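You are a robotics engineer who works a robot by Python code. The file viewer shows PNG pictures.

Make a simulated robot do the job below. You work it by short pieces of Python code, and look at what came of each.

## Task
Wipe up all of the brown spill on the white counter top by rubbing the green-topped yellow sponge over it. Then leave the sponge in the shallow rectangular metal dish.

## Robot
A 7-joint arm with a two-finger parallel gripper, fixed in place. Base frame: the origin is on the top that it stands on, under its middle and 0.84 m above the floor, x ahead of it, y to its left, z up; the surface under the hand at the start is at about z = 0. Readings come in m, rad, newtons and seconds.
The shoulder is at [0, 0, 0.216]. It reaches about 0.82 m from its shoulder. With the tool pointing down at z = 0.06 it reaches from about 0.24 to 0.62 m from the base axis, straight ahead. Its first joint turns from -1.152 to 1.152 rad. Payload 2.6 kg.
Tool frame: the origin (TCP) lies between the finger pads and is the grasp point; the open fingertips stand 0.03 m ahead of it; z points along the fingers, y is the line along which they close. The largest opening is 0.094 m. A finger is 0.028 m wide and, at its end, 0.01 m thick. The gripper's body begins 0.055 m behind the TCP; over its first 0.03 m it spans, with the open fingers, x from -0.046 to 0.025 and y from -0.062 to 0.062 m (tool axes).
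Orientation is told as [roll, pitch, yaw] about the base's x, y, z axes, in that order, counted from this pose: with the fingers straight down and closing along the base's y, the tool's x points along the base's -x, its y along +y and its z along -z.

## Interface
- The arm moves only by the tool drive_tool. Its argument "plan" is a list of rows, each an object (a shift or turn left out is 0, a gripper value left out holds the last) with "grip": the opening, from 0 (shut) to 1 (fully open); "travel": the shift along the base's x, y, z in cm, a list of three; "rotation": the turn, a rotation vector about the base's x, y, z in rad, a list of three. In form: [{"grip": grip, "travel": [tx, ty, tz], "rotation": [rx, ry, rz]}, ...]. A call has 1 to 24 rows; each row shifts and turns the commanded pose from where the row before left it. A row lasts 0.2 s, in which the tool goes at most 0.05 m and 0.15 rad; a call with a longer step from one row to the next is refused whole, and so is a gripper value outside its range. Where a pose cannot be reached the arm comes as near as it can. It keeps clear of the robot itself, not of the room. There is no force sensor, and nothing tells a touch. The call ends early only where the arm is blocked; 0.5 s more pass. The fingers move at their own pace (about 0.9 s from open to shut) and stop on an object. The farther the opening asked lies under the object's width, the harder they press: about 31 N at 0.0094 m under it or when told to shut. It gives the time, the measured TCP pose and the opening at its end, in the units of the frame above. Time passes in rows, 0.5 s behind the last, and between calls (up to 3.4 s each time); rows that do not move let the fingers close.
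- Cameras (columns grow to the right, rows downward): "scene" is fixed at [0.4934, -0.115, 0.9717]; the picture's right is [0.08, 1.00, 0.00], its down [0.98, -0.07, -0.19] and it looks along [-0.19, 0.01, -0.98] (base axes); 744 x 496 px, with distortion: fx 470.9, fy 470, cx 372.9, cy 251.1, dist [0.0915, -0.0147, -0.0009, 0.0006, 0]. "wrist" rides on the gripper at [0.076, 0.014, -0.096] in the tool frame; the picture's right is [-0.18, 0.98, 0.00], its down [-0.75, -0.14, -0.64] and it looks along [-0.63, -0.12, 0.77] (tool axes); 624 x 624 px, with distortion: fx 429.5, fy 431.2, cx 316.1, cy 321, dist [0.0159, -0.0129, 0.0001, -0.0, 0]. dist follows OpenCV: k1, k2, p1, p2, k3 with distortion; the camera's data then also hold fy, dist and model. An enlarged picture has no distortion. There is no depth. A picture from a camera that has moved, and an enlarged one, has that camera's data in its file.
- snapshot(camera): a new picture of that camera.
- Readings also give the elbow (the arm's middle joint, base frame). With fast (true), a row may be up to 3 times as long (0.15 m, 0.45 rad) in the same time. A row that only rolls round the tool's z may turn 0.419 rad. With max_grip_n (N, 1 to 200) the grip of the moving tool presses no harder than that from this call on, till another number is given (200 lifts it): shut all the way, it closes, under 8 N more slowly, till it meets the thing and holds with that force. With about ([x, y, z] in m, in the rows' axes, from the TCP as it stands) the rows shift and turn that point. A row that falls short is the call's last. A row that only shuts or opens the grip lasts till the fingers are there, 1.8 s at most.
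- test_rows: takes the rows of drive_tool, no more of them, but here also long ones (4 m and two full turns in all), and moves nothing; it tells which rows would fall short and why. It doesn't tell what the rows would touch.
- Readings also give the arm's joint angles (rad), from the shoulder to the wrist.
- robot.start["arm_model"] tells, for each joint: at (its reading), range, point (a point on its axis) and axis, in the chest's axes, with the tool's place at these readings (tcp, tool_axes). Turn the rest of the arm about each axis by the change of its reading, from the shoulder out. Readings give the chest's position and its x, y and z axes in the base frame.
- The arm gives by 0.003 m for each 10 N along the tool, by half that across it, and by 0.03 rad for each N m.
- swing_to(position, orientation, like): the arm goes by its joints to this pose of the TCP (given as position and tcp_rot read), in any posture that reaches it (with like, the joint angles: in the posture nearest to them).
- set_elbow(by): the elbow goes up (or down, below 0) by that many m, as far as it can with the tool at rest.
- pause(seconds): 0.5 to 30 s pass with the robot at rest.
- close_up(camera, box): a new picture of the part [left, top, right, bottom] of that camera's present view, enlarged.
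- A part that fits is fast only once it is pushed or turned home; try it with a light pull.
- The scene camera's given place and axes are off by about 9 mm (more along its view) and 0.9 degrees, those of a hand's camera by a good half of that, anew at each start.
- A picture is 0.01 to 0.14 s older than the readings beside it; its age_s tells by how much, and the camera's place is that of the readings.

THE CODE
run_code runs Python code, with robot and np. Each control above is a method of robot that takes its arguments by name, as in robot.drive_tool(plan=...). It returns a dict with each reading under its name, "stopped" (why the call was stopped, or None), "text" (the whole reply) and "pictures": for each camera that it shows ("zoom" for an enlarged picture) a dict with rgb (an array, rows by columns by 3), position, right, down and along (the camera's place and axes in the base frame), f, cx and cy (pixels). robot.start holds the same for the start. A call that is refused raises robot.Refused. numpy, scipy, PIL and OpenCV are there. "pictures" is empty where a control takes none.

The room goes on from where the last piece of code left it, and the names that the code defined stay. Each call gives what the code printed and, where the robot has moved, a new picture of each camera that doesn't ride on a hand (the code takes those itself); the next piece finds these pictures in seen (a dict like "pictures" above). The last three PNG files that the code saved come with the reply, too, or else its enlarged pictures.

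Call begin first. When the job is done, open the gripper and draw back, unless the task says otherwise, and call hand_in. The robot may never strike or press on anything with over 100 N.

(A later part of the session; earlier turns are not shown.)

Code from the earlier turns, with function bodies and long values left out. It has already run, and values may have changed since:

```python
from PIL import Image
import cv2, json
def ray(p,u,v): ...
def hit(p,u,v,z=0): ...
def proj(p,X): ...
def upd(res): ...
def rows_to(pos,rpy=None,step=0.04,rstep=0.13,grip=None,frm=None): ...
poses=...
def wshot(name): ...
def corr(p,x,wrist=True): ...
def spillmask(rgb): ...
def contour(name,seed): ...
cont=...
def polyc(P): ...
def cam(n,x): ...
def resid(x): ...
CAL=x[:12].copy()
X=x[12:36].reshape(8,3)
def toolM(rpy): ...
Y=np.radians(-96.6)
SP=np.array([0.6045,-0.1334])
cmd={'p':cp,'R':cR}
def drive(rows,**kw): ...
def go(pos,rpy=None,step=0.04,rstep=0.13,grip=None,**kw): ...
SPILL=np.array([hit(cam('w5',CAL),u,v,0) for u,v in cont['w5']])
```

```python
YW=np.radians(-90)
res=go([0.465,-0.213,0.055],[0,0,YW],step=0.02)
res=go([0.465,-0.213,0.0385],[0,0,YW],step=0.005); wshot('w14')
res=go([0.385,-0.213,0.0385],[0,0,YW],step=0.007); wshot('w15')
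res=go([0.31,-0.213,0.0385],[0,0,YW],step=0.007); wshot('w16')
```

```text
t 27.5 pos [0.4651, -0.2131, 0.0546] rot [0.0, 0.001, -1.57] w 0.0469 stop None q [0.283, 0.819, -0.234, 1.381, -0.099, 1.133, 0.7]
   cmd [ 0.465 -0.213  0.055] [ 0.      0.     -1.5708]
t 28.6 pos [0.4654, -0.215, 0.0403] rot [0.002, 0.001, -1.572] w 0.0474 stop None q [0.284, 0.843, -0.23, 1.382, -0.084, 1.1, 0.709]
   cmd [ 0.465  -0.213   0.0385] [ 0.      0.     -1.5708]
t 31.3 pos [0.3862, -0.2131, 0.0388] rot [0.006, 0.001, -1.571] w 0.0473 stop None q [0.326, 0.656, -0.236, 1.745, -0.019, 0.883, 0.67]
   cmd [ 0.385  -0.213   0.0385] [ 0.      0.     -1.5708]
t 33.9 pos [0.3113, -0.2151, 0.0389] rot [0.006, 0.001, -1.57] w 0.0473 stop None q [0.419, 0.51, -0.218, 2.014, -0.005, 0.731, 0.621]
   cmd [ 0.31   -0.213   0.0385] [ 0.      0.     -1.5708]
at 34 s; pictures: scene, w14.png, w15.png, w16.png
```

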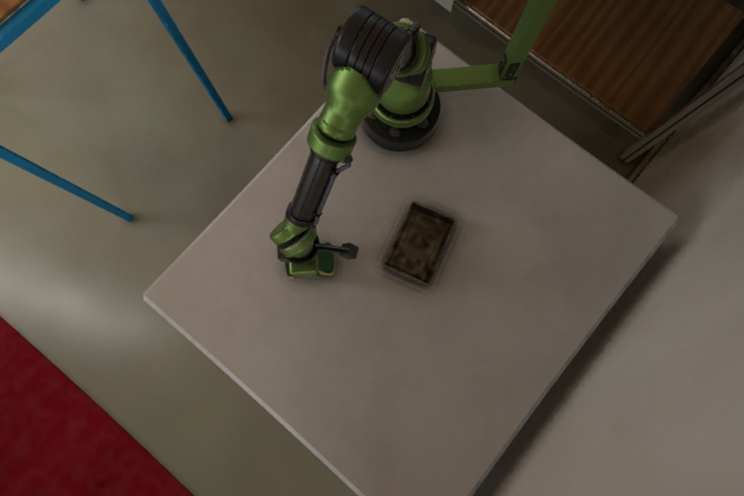

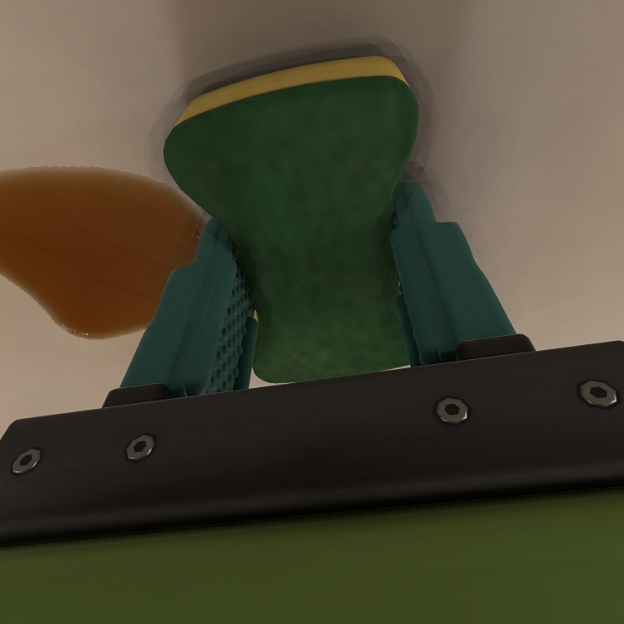

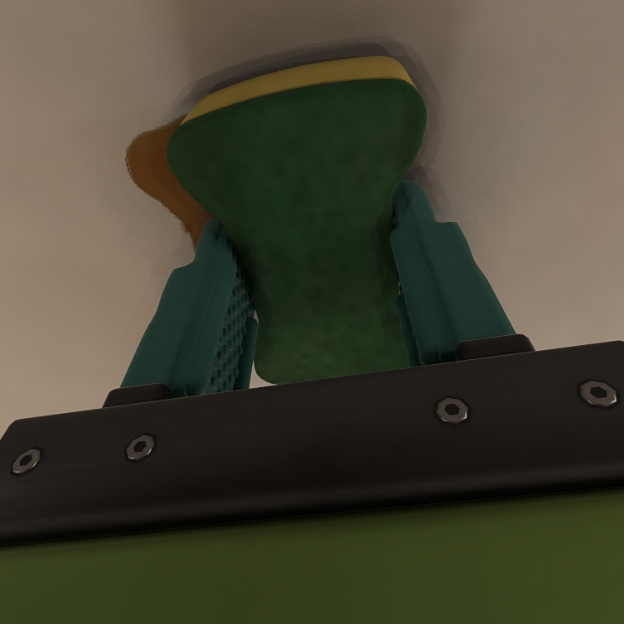

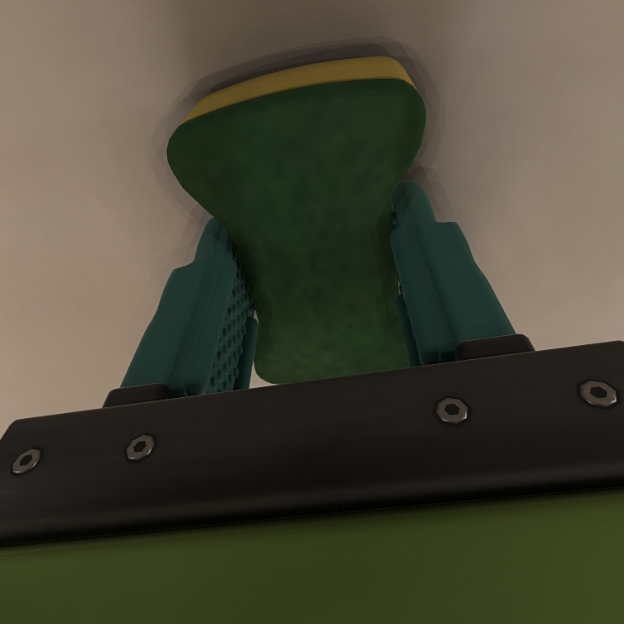

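```python
res=go([0.29,-0.213,0.0385],[0,0,YW],step=0.007)
res=go([0.46,-0.213,0.0385],[0,0,YW],step=0.008)
res=go([0.46,-0.213,0.07],[0,0,YW],step=0.01)
res=go([0.50,-0.10,0.10],[0,0,YW],step=0.025); wshot('w17')
zz=robot.close_up(camera='scene',box=[240,230,380,350])['pictures']['zoom']; Image.fromarray(zz['rgb']).save('z1.png')
g=zz['rgb'].astype(float); m=np.median(g.reshape(-1,3),0)
Image.fromarray(np.clip((g-m)*5+128,0,255).astype(np.uint8)).save('z1e.png')
```

```text
t 34.9 pos [0.2917, -0.217, 0.0403] rot [0.006, 0.001, -1.57] w 0.0473 stop None q [0.445, 0.475, -0.222, 2.079, 0.005, 0.698, 0.595]
   cmd [ 0.29   -0.213   0.0385] [ 0.      0.     -1.5708]
t 39.7 pos [0.4583, -0.2139, 0.0392] rot [-0.004, 0.0, -1.572] w 0.0473 stop None q [0.293, 0.827, -0.222, 1.414, -0.091, 1.084, 0.712]
   cmd [ 0.46   -0.213   0.0385] [ 0.      0.     -1.5708]
t 40.8 pos [0.459, -0.2137, 0.0704] rot [0.002, 0.0, -1.572] w 0.0469 stop None q [0.286, 0.777, -0.232, 1.4, -0.12, 1.157, 0.695]
   cmd [ 0.46  -0.213  0.07 ] [ 0.      0.     -1.5708]
t 42.3 pos [0.4988, -0.1016, 0.099] rot [0.002, -0.002, -1.572] w 0.0469 stop None q [0.047, 0.738, -0.239, 1.363, -0.162, 1.248, 0.911]
   cmd [ 0.5 -0.1  0.1] [ 0.      0.     -1.5708]
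at 42 s; pictures: scene, w17.png, z1.png, z1e.png
```

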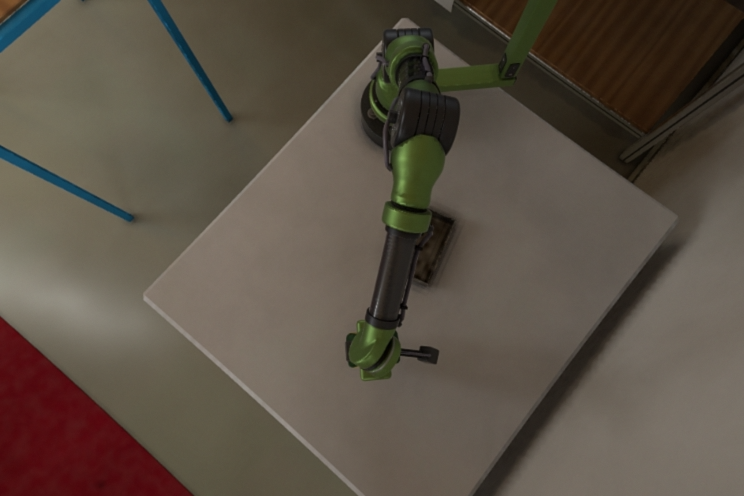

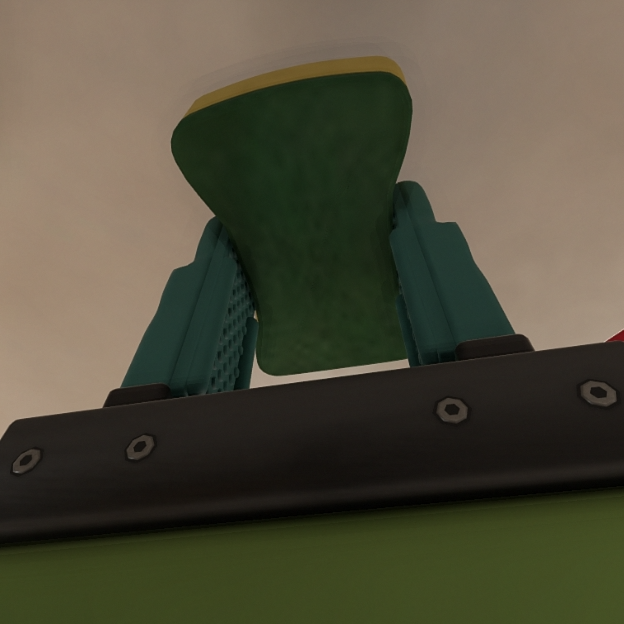

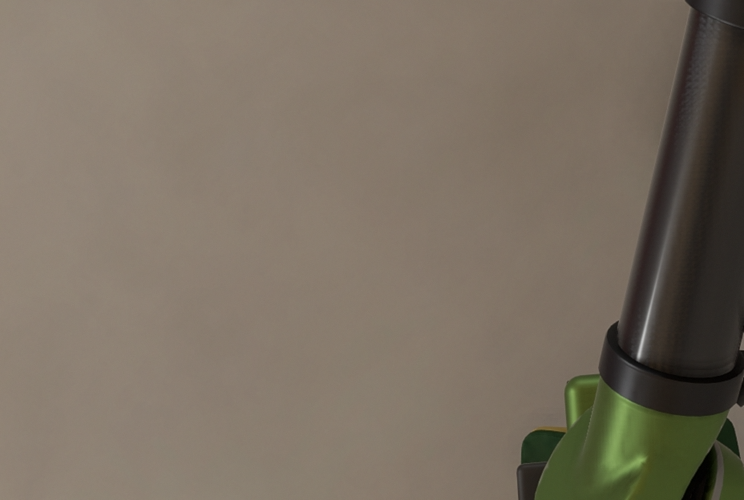

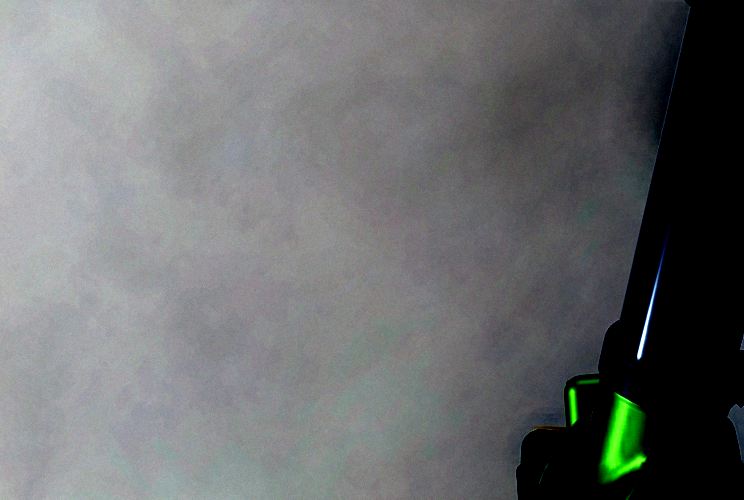

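```python
res=go([0.45,-0.195,0.06],[0,0,YW],step=0.03)
res=go([0.45,-0.195,0.038],[0,0,YW],step=0.006)
res=go([0.305,-0.195,0.038],[0,0,YW],step=0.009)
res=go([0.305,-0.232,0.038],[0,0,YW],step=0.009)
res=go([0.45,-0.232,0.038],[0,0,YW],step=0.009); wshot('w18')
res=go([0.45,-0.232,0.075],[0,0,YW],step=0.01)
YD=np.radians(-29.5); DC=np.array([0.297,0.0153])
res=go([0.40,-0.12,0.11],[0,0,np.radians(-60)],step=0.025,rstep=0.1)
res=go([*DC,0.11],[0,0,YD],step=0.025,rstep=0.1); p=wshot('w19')
q=cam('w19',CAL); im=p['rgb'].copy()
for P in X[:4]:
    cv2.circle(im,tuple(int(k) for k in proj(q,P)),3,(255,0,0),-1)
Image.fromarray(im).save('w19.png')
zz=robot.close_up(camera='scene',box=[240,230,380,350])['pictures']['zoom']; Image.fromarray(zz['rgb']).save('z1.png')
```

```text
t 43.7 pos [0.4505, -0.1956, 0.0592] rot [0.002, 0.002, -1.572] w 0.0469 stop None q [0.25, 0.747, -0.239, 1.496, -0.087, 1.082, 0.73]
   cmd [ 0.45  -0.195  0.06 ] [ 0.      0.     -1.5708]
t 44.8 pos [0.4493, -0.1958, 0.0404] rot [0.003, 0.0, -1.57] w 0.0475 stop None q [0.253, 0.782, -0.232, 1.503, -0.063, 1.028, 0.74]
   cmd [ 0.45  -0.195  0.038] [ 0.      0.     -1.5708]
t 48.6 pos [0.3055, -0.1963, 0.0401] rot [0.005, 0.0, -1.57] w 0.0474 stop None q [0.377, 0.478, -0.227, 2.075, 0.009, 0.7, 0.656]
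   cmd [ 0.305 -0.195  0.038] [ 0.      0.     -1.5708]
t 50.0 pos [0.3054, -0.232, 0.0394] rot [0.002, 0.004, -1.571] w 0.0474 stop None q [0.459, 0.524, -0.23, 1.991, 0.0, 0.752, 0.559]
   cmd [ 0.305 -0.232  0.038] [ 0.      0.     -1.5708]
t 53.8 pos [0.4498, -0.232, 0.0408] rot [-0.003, 0.001, -1.575] w 0.0474 stop None q [0.33, 0.827, -0.23, 1.419, -0.08, 1.079, 0.667]
   cmd [ 0.45  -0.232  0.038] [ 0.      0.     -1.5708]
t 55.0 pos [0.4482, -0.2331, 0.0756] rot [0.0, -0.001, -1.573] w 0.0469 stop None q [0.321, 0.766, -0.244, 1.405, -0.119, 1.169, 0.644]
   cmd [ 0.45  -0.232  0.075] [ 0.      0.     -1.5708]
t 56.6 pos [0.3989, -0.1225, 0.1107] rot [0.003, 0.001, -1.043] w 0.0469 stop None q [0.188, 0.449, -0.133, 1.806, -0.204, 1.04, 0.408]
   cmd [ 0.4  -0.12  0.11] [ 0.      0.     -1.0472]
t 58.5 pos [0.2959, 0.0149, 0.1085] rot [-0.007, -0.003, -0.51] w 0.0469 stop None q [-0.016, 0.127, 0.038, 2.278, -0.243, 0.86, 0.351]
   cmd [0.297  0.0153 0.11  ] [ 0.      0.     -0.5149]
at 58 s; pictures: scene, w18.png, w19.png, z1.png
```

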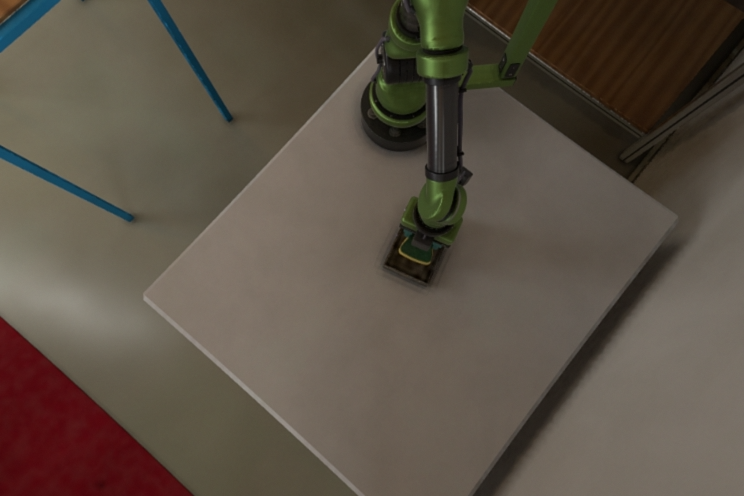

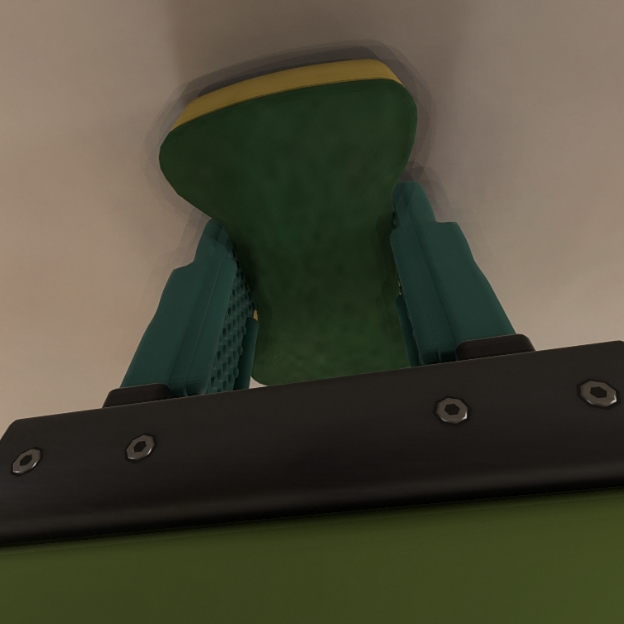

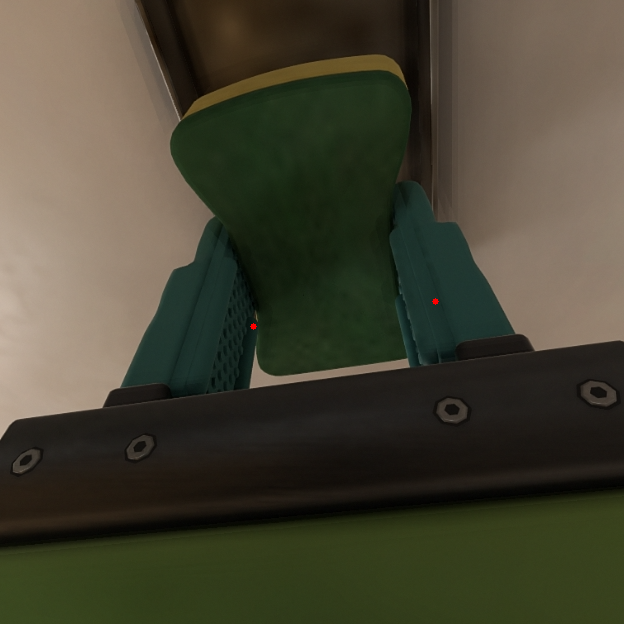

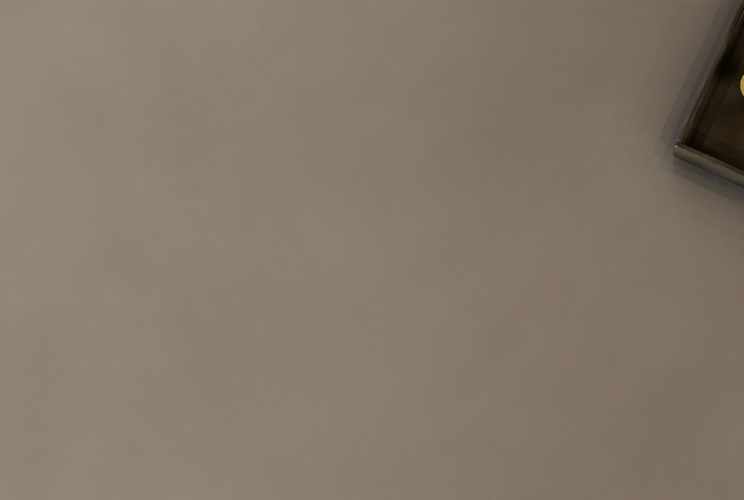

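```python
p=cam('w8',CAL); pos,rpy=poses['w8']; M=toolM(rpy)
for uv,xt in [((466,171),0.011),((492,167),0.011),((510,180),0.011),((527,204),0.011),((553,206),0.011),((580,240),0.011),((620,285),0.011),((168,226),0.011),((145,228),0.011),((117,275),0.011),((95,283),0.011),((60,340),0.011)]:
    o,d=ray(p,*uv); o=M.T@(o-pos); d=M.T@d
    print(uv,o+d*(xt-o[0])/d[0])
res=go([*DC,0.075],[0,0,YD],step=0.01); wshot('w20')
res=go([*DC,0.056],[0,0,YD],step=0.006); wshot('w21')
zz=robot.close_up(camera='scene',box=[360,190,480,300])['pictures']['zoom']; Image.fromarray(zz['rgb']).save('z2.png')
```

```text
(466, 171) [0.011  0.0494 0.0292]
(492, 167) [0.011  0.0568 0.0286]
(510, 180) [0.011  0.0585 0.0181]
(527, 204) [0.011  0.0577 0.0032]
(553, 206) [0.011  0.0628 0.    ]
(580, 240) [ 0.011   0.0618 -0.0163]
(620, 285) [ 0.011   0.0615 -0.033 ]
(168, 226) [ 0.011  -0.0471  0.0296]
(145, 228) [ 0.011  -0.0558  0.0313]
(117, 275) [ 0.011  -0.0556  0.0035]
(95, 283) [ 0.011  -0.0614  0.0011]
(60, 340) [ 0.011  -0.0606 -0.0227]
t 59.6 pos [0.2958, 0.0148, 0.0742] rot [-0.006, -0.001, -0.511] w 0.0469 stop None q [-0.019, 0.223, 0.037, 2.306, -0.208, 0.716, 0.4]
   cmd [0.297  0.0153 0.075 ] [ 0.      0.     -0.5149]
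t 60.7 pos [0.2962, 0.0138, 0.0553] rot [-0.007, 0.0, -0.512] w 0.0469 stop None q [-0.021, 0.281, 0.033, 2.316, -0.192, 0.637, 0.424]
   cmd [0.297  0.0153 0.056 ] [ 0.      0.     -0.5149]
at 61 s; pictures: scene, w20.png, w21.png, z2.png
```

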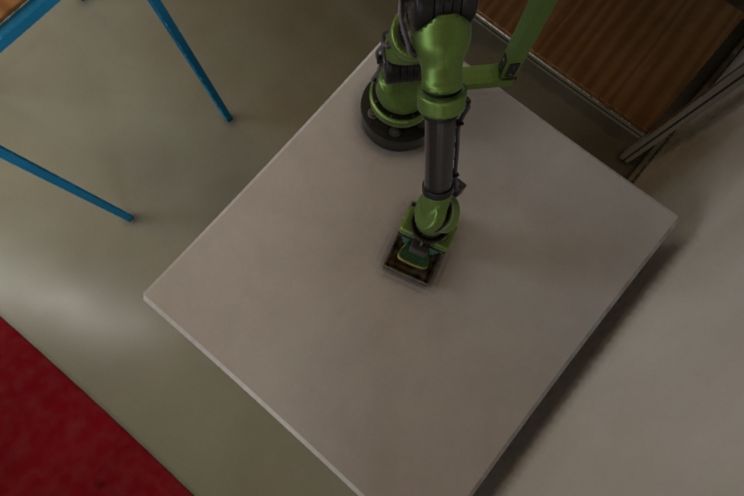

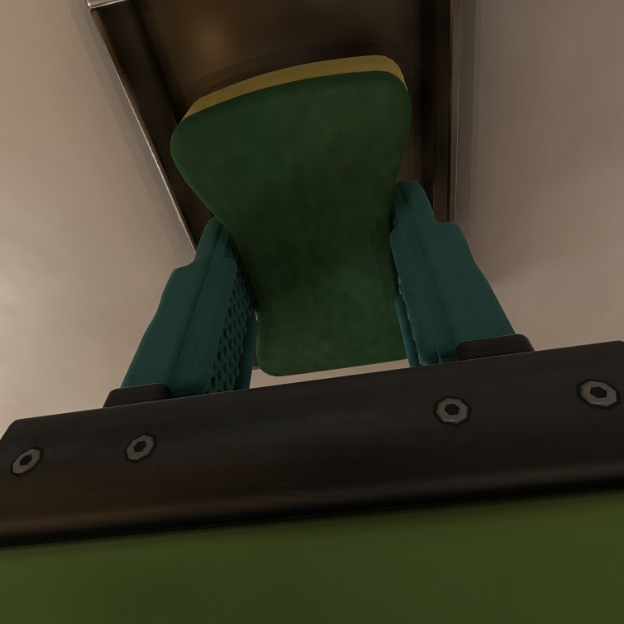

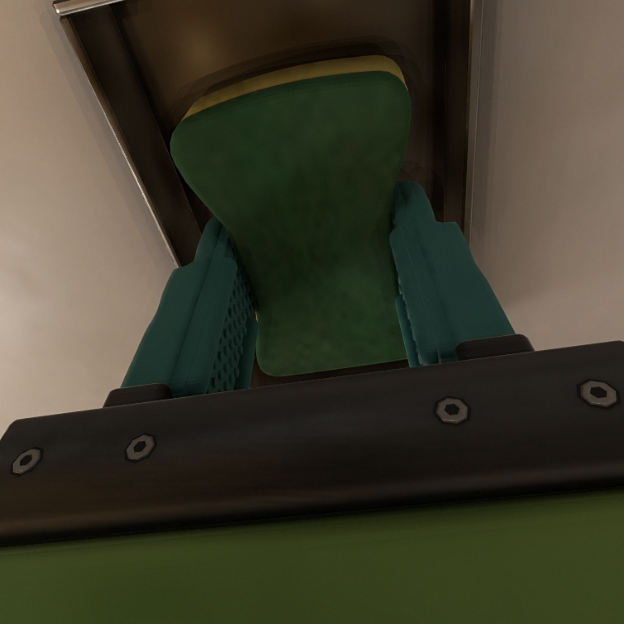

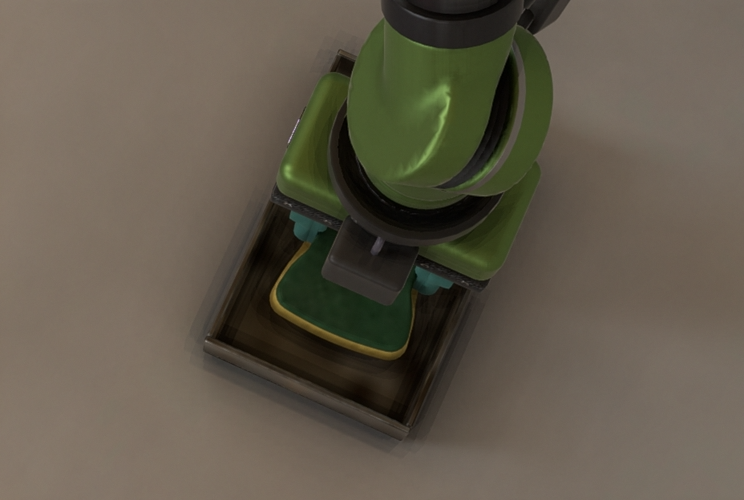

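```python
p=cam('w21',CAL); pos,rpy=poses['w21']; M=toolM(rpy)
for uv in [(60,15),(176,265),(68,15),(182,262),(483,5),(476,235),(472,5),(466,230)]:
    print(uv,M.T@(hit(p,*uv,0.031)-pos))
res=go([DC[0]+0.0005,DC[1]+0.001,0.0445],[0,0,YD],step=0.003); wshot('w22')
```

```text
(60, 15) [ 0.0716 -0.0458  0.0246]
(176, 265) [ 0.0009 -0.0464  0.0246]
(68, 15) [ 0.0713 -0.044   0.0246]
(182, 262) [ 0.0017 -0.0439  0.0246]
(483, 5) [0.055  0.0521 0.0239]
(476, 235) [-0.0063  0.0536  0.0239]
(472, 5) [0.0555 0.0496 0.024 ]
(466, 230) [-0.0038  0.0504  0.0239]
t 62.0 pos [0.2964, 0.0148, 0.0443] rot [-0.006, -0.002, -0.51] w 0.0471 stop None q [-0.026, 0.316, 0.031, 2.318, -0.183, 0.592, 0.447]
   cmd [0.2975 0.0163 0.0445] [ 0.      0.     -0.5149]
at 62 s; pictures: scene, w22.png
```

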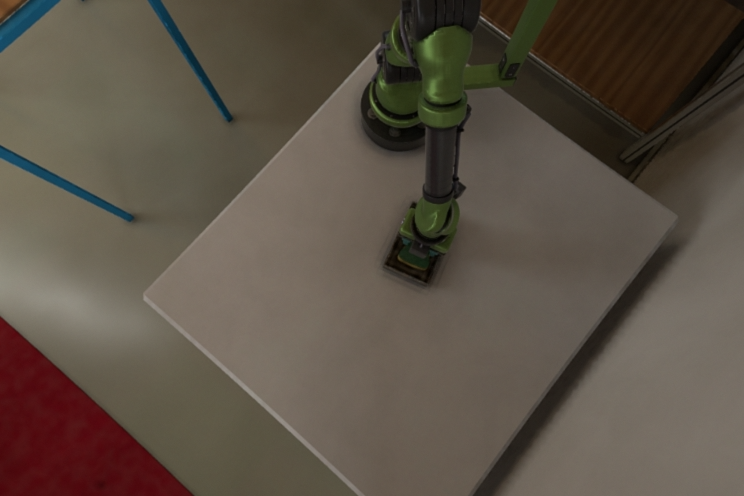

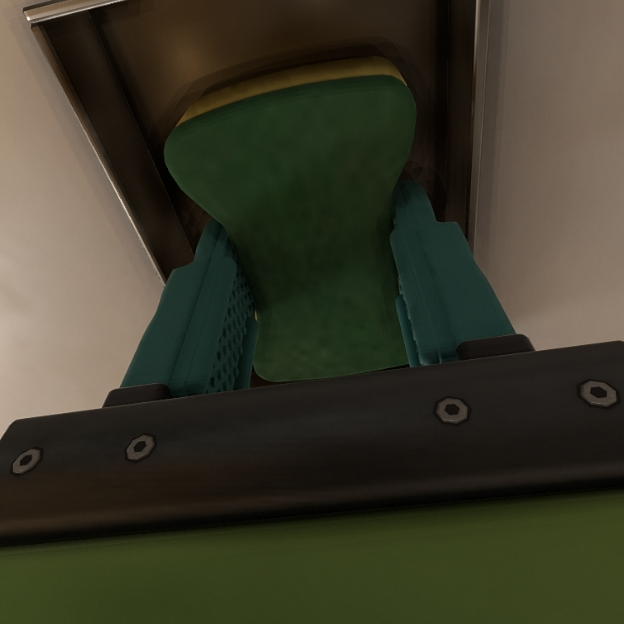

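```python
res=go(cmd['p']+[0.0007,0.0013,0.0005],[0,0,YD])
res=drive([{'grip':0.6},{},{'grip':0.735},{},{}]); wshot('w23')
```

```text
t 62.3 pos [0.2969, 0.0173, 0.0455] rot [-0.007, -0.001, -0.514] w 0.0472 stop None q [-0.03, 0.314, 0.031, 2.318, -0.185, 0.595, 0.449]
   cmd [0.2982 0.0176 0.045 ] [ 0.      0.     -0.5149]
t 64.3 pos [0.2968, 0.0171, 0.045] rot [-0.001, 0.001, -0.513] w 0.0695 stop None q [-0.021, 0.316, 0.037, 2.318, -0.175, 0.592, 0.438]
   cmd [0.2982 0.0176 0.045 ] [ 0.      0.     -0.5149]
at 64 s; pictures: scene, w23.png
```

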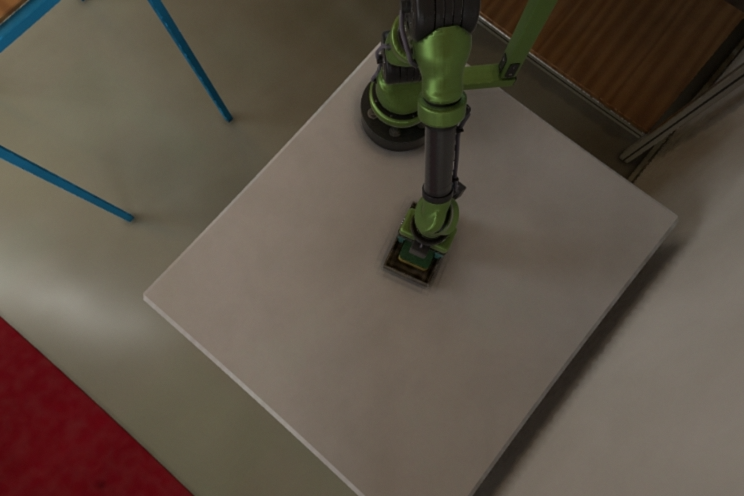

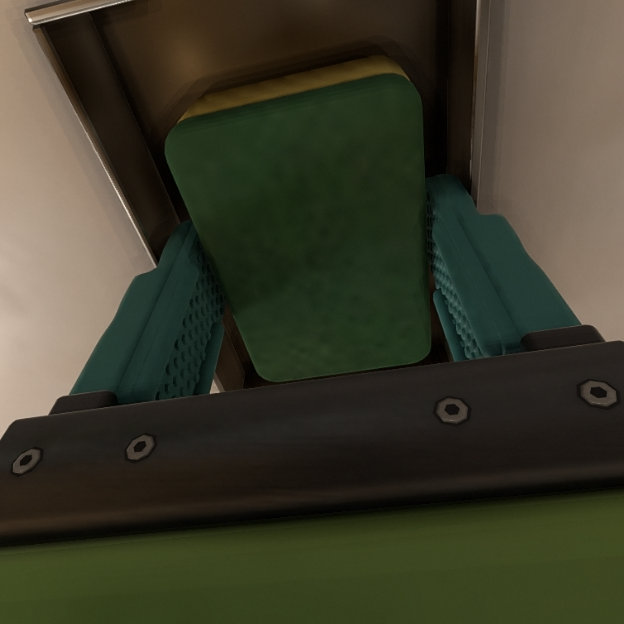

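```python
res=go(cmd['p']+[0,0,0.045],[0,0,YD],step=0.006)
res=go(cmd['p']+[0,0,0.09],[0,0,YD],step=0.03,grip=1.0); wshot('w24')
res=go([0.33,-0.21,0.18],[0,0,YD],step=0.035); wshot('w25')
res=go([0.30,-0.32,0.24],[0,0,0],step=0.035)
zz=robot.close_up(camera='scene',box=[270,180,480,440])['pictures']['zoom']; Image.fromarray(zz['rgb']).save('z3.png')
```

```text
t 66.2 pos [0.2976, 0.0169, 0.0893] rot [-0.001, 0.0, -0.513] w 0.0695 stop None q [-0.021, 0.185, 0.038, 2.288, -0.215, 0.778, 0.379]
   cmd [0.2982 0.0176 0.09  ] [ 0.      0.     -0.5149]
t 67.3 pos [0.2969, 0.0165, 0.1789] rot [-0.001, 0.0, -0.511] w 0.0943 stop None q [-0.019, -0.014, 0.038, 2.162, -0.319, 1.166, 0.251]
   cmd [0.2982 0.0176 0.18  ] [ 0.      0.     -0.5149]
t 69.1 pos [0.329, -0.2119, 0.1804] rot [0.001, 0.001, -0.511] w 0.0943 stop None q [0.361, 0.271, -0.246, 1.82, -0.271, 1.25, -0.469]
   cmd [ 0.33 -0.21  0.18] [ 0.      0.     -0.5149]
t 70.2 pos [0.2992, -0.3198, 0.2394] rot [-0.003, 0.0, -0.003] w 0.0943 stop None q [0.634, 0.358, -0.243, 1.497, -0.365, 1.543, -1.337]
   cmd [ 0.3  -0.32  0.24] [ 0.  0. -0.]
at 70 s; pictures: scene, w24.png, w25.png, z3.png
```

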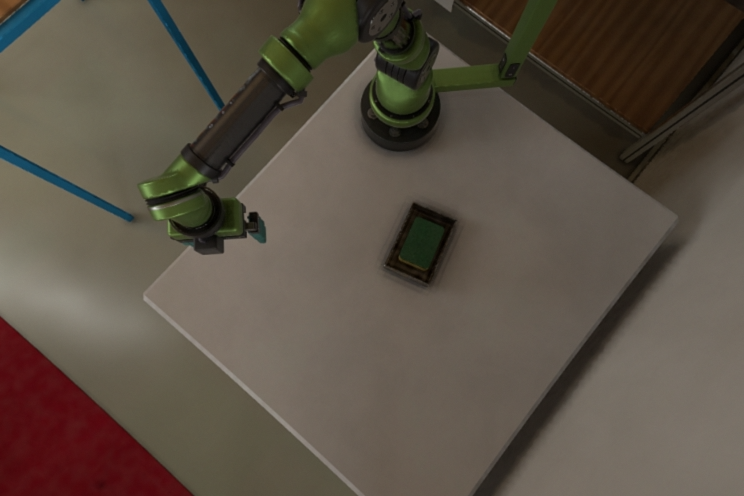

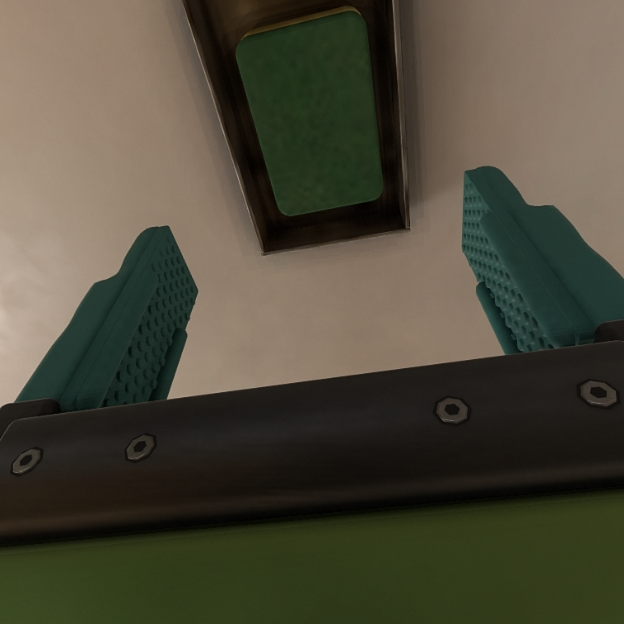

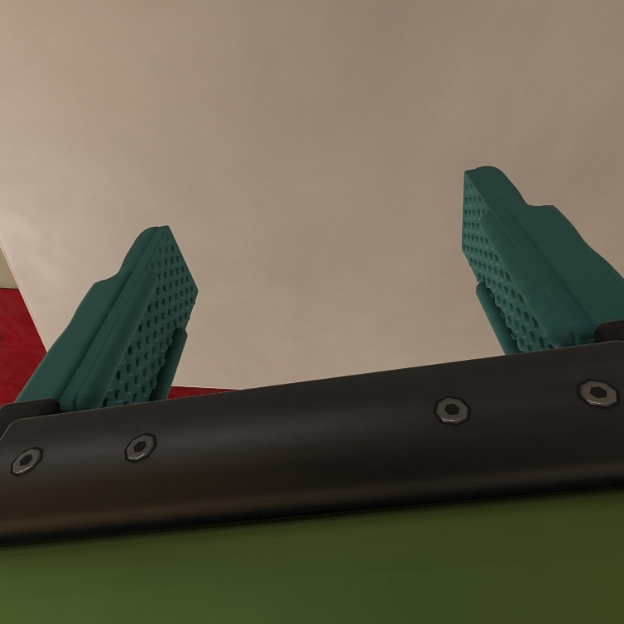

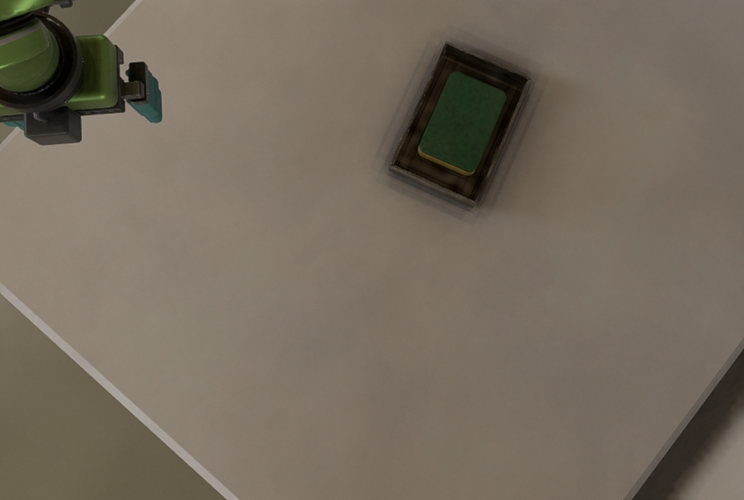

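Request:
hand_in()

```text
Handed in.
```

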